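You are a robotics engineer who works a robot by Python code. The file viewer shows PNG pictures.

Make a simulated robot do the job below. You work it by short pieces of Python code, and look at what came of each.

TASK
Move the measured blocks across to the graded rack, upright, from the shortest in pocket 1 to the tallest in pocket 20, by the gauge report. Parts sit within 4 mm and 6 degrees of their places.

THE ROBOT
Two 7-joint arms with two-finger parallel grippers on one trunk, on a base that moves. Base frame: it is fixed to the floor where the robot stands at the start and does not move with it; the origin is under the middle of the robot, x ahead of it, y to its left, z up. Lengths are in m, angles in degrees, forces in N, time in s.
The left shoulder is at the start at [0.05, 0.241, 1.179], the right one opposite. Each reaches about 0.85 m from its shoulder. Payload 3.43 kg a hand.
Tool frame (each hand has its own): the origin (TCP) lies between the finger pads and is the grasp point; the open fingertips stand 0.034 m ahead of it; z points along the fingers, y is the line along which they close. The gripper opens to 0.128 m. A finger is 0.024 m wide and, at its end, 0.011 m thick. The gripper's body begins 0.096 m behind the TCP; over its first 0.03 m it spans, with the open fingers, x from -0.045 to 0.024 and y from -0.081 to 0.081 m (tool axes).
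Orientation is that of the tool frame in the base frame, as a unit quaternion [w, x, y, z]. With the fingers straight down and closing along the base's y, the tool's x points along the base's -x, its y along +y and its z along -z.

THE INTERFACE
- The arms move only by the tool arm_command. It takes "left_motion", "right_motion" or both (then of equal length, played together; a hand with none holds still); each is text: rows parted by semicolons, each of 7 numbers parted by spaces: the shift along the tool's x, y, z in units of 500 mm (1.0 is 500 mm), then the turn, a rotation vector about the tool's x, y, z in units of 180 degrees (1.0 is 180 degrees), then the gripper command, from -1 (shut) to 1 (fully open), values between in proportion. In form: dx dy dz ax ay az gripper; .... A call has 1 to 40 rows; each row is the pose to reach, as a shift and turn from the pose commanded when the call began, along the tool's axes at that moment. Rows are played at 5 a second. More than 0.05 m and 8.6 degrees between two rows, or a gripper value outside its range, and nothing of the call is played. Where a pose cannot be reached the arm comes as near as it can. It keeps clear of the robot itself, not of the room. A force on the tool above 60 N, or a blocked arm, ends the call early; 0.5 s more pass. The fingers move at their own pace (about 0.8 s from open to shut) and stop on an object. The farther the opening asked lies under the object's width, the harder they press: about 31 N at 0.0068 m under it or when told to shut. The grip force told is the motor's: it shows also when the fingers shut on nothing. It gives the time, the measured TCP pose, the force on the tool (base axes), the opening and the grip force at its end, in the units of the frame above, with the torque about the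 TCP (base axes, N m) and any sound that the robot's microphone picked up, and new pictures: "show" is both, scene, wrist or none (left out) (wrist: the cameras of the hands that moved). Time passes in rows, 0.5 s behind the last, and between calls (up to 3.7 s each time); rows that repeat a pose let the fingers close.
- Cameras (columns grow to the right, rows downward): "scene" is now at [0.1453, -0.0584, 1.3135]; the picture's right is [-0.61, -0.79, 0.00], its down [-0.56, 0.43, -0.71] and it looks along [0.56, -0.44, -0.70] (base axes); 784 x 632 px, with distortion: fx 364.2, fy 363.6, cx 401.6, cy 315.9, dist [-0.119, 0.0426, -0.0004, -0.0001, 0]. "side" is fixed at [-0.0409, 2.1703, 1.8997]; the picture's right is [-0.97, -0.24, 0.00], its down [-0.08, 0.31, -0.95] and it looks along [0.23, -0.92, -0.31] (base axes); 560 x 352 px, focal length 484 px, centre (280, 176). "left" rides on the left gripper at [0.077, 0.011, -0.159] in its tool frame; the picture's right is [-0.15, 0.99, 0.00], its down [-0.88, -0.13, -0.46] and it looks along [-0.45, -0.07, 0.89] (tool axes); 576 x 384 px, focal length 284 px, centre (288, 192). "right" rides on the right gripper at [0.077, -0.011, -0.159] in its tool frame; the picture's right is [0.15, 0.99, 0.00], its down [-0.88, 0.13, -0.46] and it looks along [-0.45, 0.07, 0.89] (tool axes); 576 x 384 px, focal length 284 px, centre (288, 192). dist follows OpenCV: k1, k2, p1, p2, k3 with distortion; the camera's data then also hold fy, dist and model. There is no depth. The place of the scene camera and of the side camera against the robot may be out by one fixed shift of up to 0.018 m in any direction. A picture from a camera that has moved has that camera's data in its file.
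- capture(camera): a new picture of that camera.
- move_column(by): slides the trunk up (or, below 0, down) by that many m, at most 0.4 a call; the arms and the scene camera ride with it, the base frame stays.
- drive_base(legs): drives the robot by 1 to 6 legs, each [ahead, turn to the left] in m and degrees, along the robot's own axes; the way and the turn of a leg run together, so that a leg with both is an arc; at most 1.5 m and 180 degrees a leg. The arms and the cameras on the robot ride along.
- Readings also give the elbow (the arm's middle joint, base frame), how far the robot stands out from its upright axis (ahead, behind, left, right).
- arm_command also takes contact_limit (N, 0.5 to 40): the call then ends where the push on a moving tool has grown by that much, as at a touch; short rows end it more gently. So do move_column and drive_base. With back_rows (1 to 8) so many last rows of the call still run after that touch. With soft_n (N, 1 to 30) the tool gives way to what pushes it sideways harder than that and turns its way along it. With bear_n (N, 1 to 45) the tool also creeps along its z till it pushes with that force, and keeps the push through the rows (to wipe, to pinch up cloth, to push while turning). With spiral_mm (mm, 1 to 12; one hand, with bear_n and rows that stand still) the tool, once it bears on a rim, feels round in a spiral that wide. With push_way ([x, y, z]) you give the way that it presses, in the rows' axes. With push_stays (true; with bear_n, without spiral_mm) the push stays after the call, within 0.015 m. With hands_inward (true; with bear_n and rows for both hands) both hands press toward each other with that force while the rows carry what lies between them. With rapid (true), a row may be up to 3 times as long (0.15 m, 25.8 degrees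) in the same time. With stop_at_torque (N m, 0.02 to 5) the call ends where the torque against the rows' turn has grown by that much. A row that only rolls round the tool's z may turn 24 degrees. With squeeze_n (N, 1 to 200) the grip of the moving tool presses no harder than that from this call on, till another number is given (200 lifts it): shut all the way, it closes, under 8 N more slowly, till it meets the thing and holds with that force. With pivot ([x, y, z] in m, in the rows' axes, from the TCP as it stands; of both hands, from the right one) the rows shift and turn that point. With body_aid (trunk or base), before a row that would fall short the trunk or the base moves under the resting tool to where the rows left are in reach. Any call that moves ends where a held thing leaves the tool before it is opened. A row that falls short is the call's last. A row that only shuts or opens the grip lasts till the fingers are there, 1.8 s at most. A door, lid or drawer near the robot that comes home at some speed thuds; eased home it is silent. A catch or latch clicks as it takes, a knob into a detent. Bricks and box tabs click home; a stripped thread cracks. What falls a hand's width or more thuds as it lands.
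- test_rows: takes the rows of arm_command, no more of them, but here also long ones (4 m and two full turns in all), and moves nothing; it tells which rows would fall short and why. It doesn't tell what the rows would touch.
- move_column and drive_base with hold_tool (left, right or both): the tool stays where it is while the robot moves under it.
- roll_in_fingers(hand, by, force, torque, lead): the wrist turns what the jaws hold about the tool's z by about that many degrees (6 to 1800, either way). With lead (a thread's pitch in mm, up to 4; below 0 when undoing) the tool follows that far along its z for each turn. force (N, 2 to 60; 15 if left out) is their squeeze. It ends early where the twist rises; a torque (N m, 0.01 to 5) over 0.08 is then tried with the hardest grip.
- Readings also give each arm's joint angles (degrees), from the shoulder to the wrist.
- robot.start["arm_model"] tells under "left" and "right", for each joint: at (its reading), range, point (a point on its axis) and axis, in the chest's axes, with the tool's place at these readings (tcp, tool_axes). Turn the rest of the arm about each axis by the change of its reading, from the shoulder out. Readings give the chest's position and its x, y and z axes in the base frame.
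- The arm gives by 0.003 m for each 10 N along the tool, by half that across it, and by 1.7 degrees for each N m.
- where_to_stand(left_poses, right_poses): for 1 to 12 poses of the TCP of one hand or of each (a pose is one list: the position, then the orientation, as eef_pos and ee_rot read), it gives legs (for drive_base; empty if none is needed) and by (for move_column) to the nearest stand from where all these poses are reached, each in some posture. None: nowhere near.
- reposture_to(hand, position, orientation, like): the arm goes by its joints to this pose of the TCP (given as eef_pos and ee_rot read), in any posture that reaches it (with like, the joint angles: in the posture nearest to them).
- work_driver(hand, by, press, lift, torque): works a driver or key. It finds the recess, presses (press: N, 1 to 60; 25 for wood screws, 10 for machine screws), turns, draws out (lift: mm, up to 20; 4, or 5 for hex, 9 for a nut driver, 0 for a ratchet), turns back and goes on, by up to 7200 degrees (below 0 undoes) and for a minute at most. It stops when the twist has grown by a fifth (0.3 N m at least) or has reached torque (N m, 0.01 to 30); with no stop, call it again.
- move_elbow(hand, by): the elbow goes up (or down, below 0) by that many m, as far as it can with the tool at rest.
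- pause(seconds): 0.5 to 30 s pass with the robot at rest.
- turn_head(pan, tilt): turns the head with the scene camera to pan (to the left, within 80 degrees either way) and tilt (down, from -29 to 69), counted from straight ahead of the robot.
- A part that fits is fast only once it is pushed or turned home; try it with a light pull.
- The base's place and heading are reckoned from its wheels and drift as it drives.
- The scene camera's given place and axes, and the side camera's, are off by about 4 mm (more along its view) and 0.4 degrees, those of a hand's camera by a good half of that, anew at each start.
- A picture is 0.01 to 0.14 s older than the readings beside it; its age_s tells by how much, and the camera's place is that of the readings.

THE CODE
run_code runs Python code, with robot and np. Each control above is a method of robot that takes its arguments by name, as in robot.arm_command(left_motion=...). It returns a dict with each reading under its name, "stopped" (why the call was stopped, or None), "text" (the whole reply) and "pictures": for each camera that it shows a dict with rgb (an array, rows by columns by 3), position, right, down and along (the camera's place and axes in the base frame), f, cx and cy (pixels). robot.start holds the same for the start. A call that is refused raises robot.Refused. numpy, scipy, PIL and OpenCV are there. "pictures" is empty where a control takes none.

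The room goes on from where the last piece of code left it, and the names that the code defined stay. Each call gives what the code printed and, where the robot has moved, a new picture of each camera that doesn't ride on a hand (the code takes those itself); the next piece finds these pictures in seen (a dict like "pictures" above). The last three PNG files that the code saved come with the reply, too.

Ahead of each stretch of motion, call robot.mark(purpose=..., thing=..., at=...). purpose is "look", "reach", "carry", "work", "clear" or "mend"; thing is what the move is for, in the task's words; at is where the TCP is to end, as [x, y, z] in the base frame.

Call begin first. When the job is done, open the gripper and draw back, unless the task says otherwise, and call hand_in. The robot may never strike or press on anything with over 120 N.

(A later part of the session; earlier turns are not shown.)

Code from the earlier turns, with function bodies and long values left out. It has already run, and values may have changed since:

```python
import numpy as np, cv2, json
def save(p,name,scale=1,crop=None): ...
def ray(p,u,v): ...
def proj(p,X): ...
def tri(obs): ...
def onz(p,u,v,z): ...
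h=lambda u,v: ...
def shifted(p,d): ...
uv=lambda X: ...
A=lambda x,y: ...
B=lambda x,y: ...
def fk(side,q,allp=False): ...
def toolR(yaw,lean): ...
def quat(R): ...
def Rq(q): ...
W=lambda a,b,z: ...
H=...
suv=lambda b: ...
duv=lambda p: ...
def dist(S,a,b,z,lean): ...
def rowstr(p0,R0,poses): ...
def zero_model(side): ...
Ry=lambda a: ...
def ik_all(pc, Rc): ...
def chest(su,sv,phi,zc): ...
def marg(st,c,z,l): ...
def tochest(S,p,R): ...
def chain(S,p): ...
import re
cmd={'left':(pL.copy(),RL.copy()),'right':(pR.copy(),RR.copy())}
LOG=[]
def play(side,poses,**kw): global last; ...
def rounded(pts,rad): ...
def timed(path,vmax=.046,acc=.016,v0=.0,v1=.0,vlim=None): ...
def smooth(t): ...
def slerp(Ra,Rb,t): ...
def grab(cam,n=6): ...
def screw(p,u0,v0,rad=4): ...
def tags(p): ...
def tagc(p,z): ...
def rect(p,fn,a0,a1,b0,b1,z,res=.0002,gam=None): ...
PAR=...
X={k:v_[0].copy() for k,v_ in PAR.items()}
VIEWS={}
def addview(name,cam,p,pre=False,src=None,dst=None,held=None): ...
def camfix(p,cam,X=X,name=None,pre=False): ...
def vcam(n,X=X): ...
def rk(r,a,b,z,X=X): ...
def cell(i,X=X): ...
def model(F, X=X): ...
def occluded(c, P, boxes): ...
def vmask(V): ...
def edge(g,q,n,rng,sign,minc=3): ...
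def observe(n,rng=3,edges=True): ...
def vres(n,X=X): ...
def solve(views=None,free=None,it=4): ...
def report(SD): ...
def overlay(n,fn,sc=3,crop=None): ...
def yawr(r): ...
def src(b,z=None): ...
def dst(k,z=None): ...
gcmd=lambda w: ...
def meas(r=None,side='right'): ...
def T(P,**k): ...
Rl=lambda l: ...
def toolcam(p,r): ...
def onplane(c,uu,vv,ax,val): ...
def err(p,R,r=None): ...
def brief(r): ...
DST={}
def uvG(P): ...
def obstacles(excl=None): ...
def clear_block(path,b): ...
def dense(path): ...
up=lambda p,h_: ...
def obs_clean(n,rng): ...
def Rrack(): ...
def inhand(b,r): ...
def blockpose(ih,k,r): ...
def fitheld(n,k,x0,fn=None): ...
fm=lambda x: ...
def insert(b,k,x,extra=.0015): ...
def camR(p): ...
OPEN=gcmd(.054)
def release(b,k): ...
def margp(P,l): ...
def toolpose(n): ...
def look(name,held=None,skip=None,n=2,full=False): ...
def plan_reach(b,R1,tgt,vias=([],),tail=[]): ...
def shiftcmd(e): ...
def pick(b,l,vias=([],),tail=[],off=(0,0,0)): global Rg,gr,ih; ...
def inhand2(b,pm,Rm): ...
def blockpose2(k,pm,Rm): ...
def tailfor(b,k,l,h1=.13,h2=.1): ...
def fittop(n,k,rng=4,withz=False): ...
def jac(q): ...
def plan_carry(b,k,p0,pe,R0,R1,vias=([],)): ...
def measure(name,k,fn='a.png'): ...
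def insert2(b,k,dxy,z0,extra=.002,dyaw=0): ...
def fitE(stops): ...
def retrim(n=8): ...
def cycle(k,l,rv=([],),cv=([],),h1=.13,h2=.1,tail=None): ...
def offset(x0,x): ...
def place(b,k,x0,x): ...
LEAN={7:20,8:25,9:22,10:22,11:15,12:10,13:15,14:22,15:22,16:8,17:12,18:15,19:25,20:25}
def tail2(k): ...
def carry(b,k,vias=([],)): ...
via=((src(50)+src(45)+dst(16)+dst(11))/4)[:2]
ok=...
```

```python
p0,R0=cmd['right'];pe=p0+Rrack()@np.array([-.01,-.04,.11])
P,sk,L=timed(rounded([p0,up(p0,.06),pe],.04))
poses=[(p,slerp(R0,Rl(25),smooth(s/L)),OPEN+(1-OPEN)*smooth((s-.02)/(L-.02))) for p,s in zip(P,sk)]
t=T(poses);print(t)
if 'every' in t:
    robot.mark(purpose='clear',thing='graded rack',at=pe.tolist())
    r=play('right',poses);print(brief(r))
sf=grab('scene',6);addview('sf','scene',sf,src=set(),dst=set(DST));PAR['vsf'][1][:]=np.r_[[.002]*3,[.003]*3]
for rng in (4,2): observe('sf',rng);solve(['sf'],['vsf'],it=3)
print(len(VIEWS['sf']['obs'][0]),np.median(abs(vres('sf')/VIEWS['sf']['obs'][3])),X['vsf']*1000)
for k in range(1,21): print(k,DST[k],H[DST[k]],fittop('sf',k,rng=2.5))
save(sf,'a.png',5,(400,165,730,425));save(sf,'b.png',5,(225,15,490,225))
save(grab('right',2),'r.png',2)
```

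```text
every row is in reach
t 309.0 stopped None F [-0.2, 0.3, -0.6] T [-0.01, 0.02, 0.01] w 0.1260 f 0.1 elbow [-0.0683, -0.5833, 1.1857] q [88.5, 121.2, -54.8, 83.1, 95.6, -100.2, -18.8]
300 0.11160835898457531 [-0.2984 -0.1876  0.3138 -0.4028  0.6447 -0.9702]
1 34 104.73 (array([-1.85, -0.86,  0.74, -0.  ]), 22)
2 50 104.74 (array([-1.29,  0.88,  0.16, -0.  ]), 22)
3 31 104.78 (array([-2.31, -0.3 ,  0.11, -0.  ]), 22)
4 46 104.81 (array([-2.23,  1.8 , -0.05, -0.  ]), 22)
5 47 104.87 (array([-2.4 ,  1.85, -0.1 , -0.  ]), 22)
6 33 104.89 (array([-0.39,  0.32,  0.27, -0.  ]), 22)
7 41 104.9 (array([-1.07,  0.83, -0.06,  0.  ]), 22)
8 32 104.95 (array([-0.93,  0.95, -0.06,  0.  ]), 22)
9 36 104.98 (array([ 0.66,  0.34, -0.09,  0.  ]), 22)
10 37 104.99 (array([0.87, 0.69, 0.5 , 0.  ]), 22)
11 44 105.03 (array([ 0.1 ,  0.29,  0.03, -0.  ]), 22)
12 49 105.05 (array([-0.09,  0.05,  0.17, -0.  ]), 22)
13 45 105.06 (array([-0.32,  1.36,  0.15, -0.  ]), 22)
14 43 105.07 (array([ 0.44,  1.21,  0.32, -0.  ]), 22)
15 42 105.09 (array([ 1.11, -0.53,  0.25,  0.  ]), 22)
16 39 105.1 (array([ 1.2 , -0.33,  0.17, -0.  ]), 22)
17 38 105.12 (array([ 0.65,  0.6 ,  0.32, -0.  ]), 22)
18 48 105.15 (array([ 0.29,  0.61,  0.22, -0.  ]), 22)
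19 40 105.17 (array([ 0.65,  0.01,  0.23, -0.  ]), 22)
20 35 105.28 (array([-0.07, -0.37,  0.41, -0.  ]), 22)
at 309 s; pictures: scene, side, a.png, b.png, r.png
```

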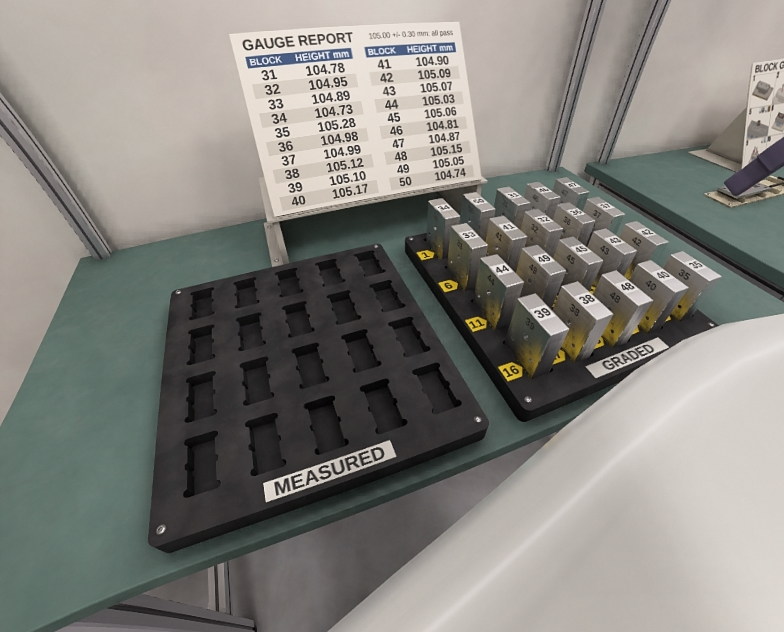

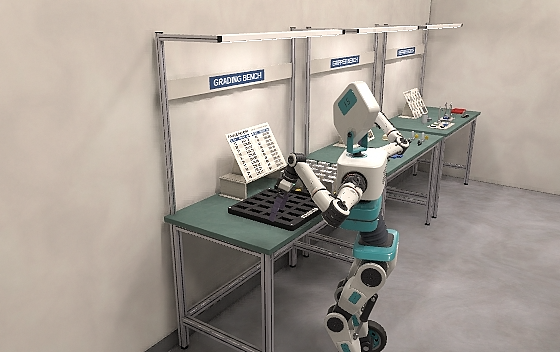

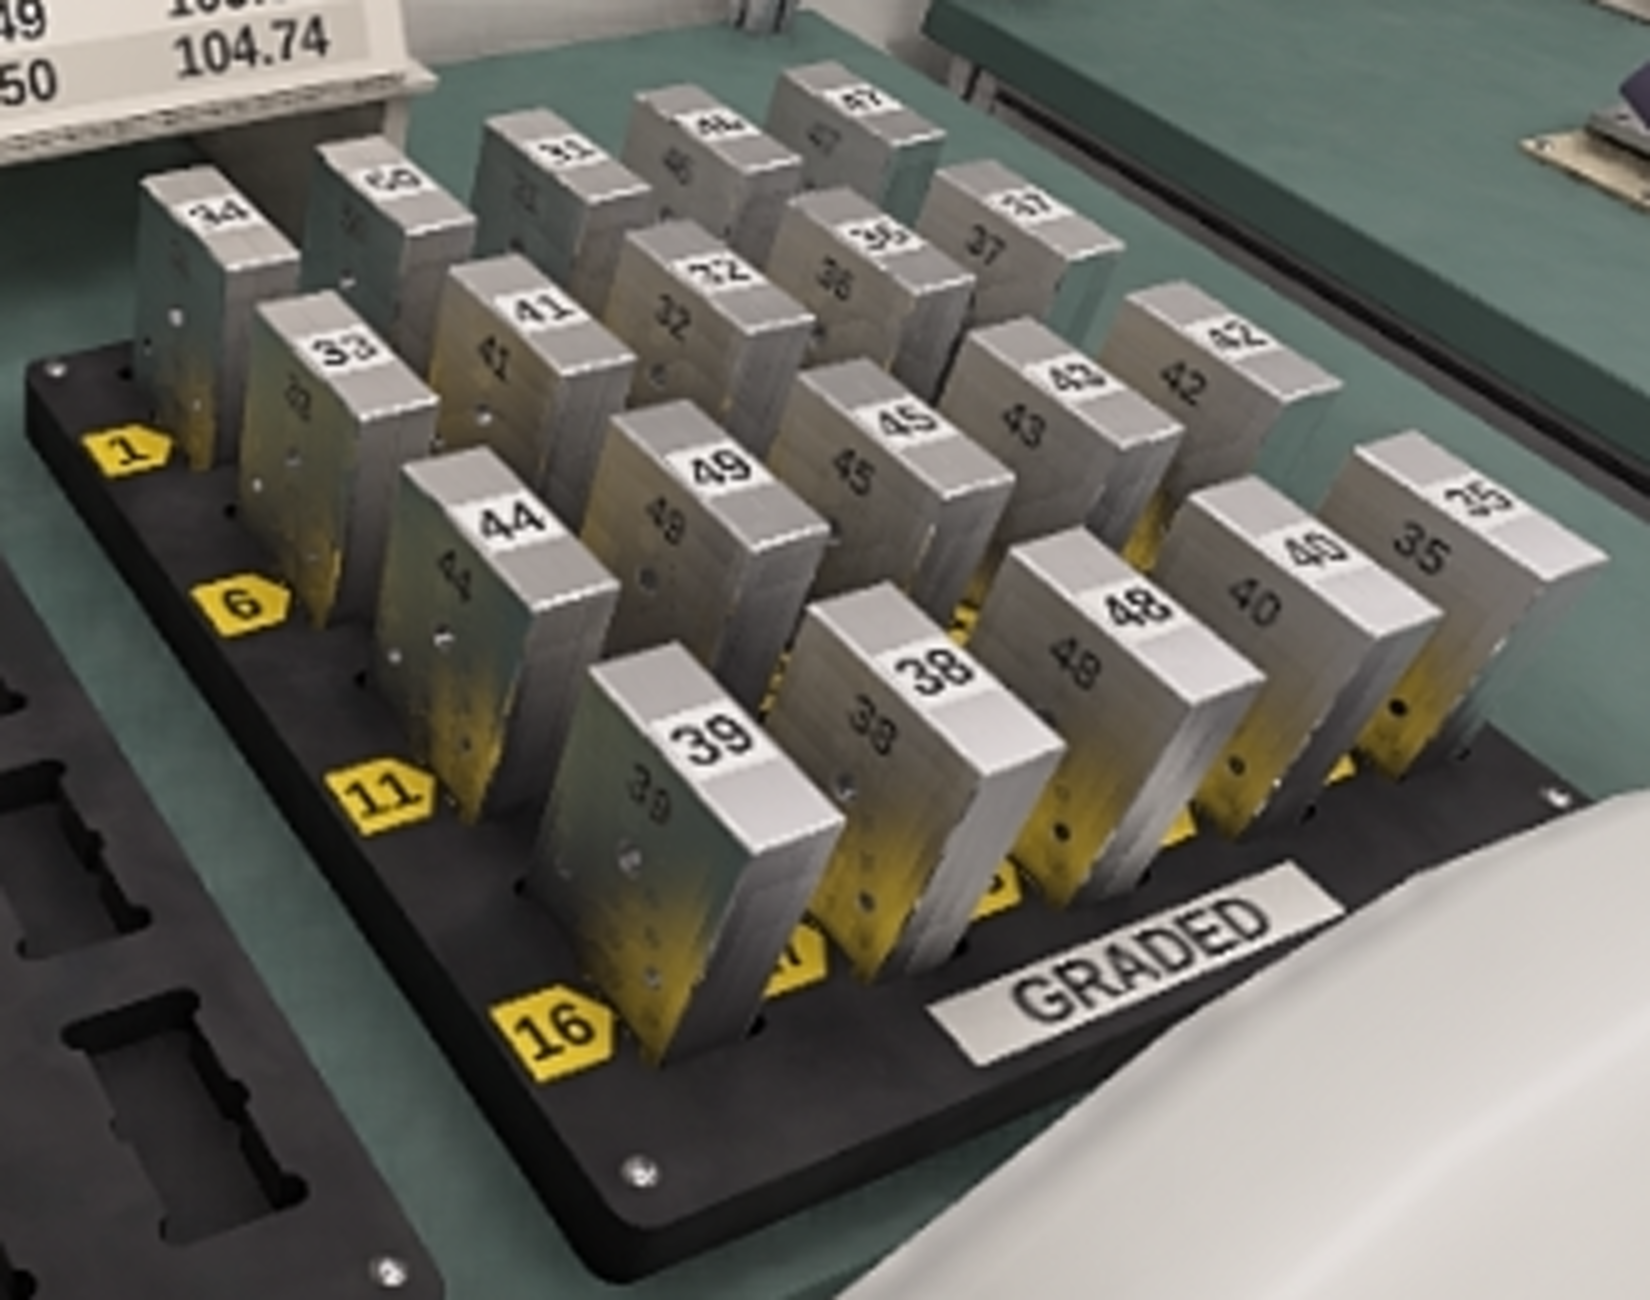

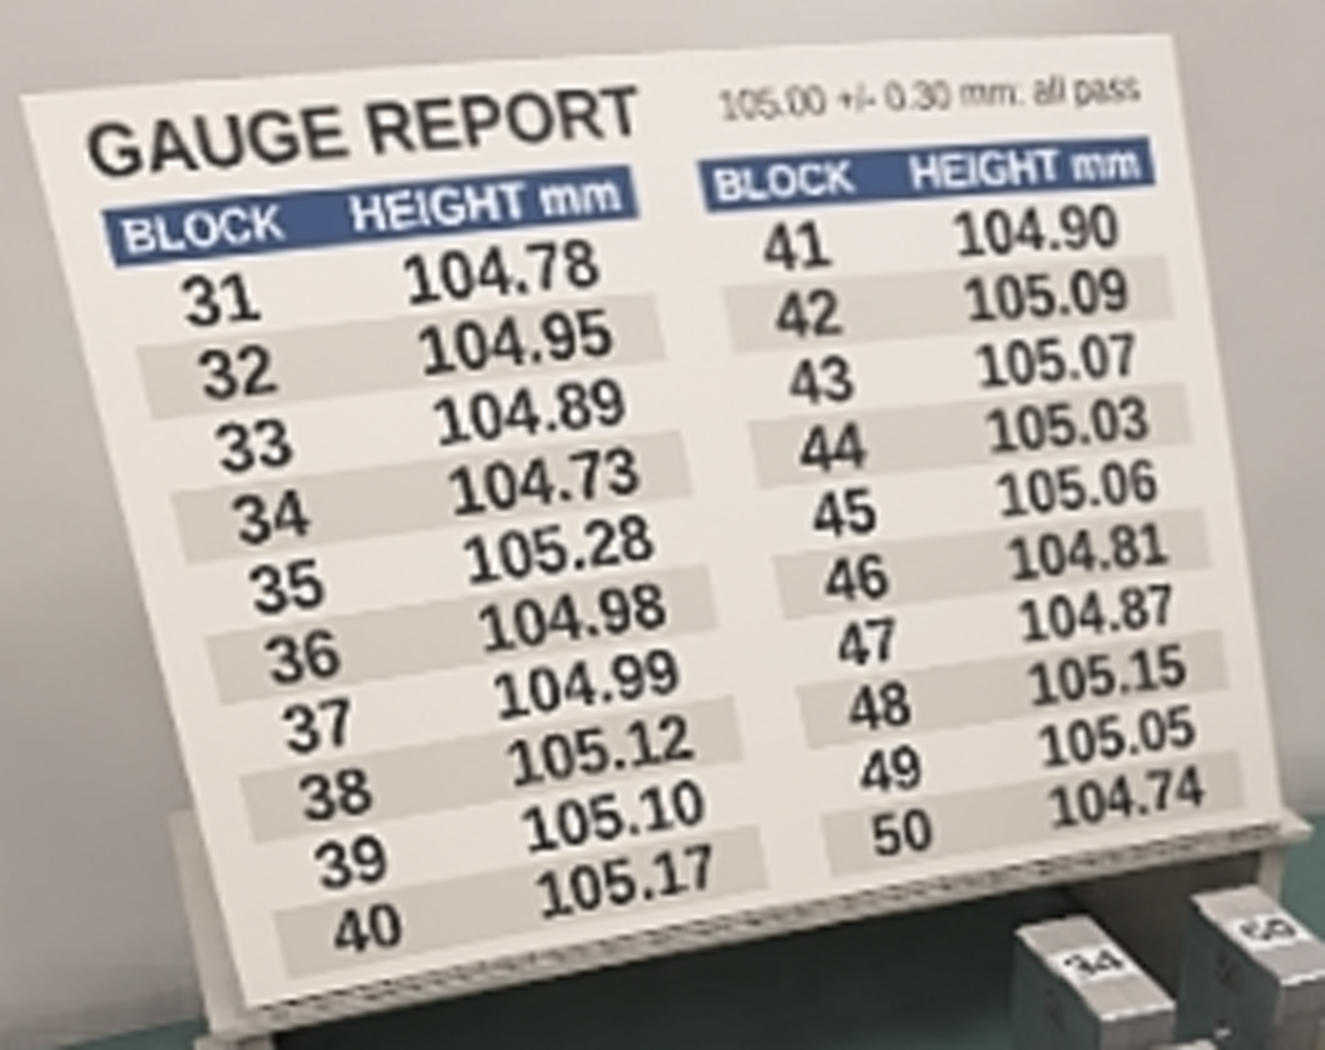

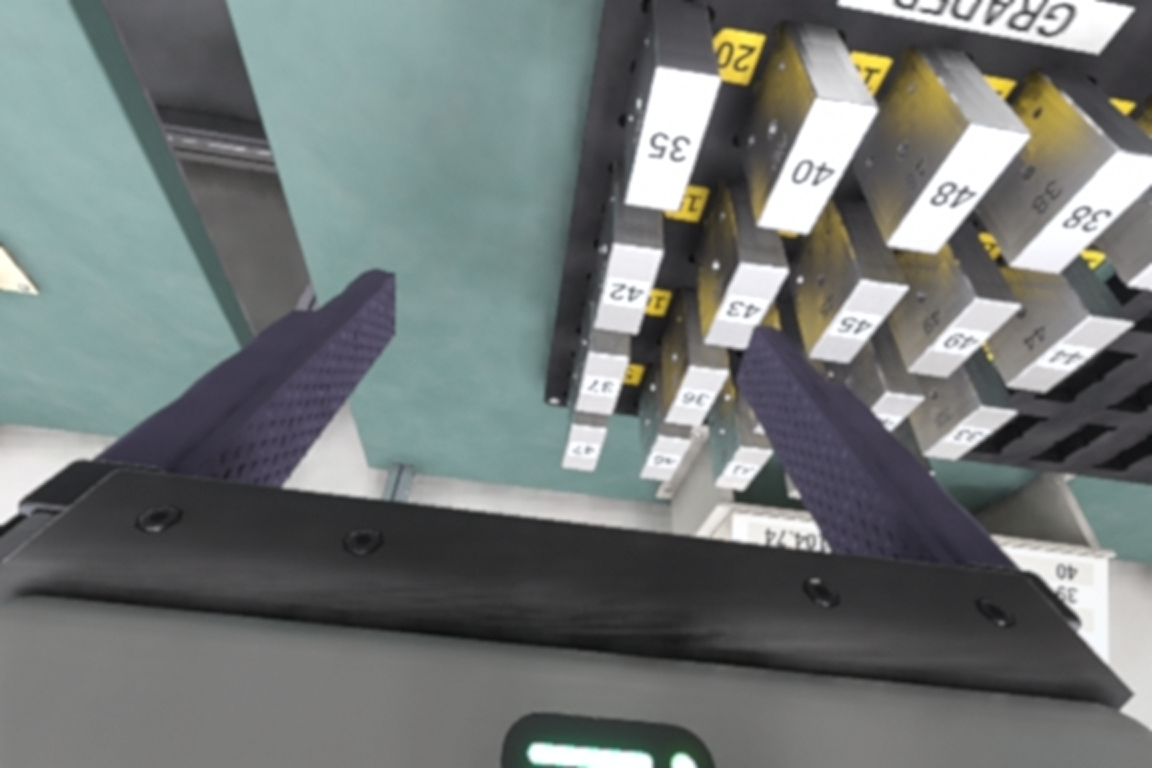

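```python
print(len(LOG),'stops:',[r_['stopped'] for r_ in LOG if r_['stopped']])
base=set(robot.start.keys())
print('extra keys',{k_ for r_ in LOG for k_ in r_ if k_ not in base})
print('max force',max(np.linalg.norm(r_['right_contact_force']) for r_ in LOG))
print([l_ for r_ in LOG for l_ in r_['text'].split('\n') if re.search('sound|thud|heard|click|bump',l_)])
```

```text
85 stops: []
extra keys {"right joints allow a turn about the tool's z of", 'right_mean force', 'left_mean force', "left joints allow a turn about the tool's z of"}
max force 6.637017402418047
[]
at 309 s; pictures: none, as the robot has not moved
```

Request:
hand_in()

```text
Handed in.
```

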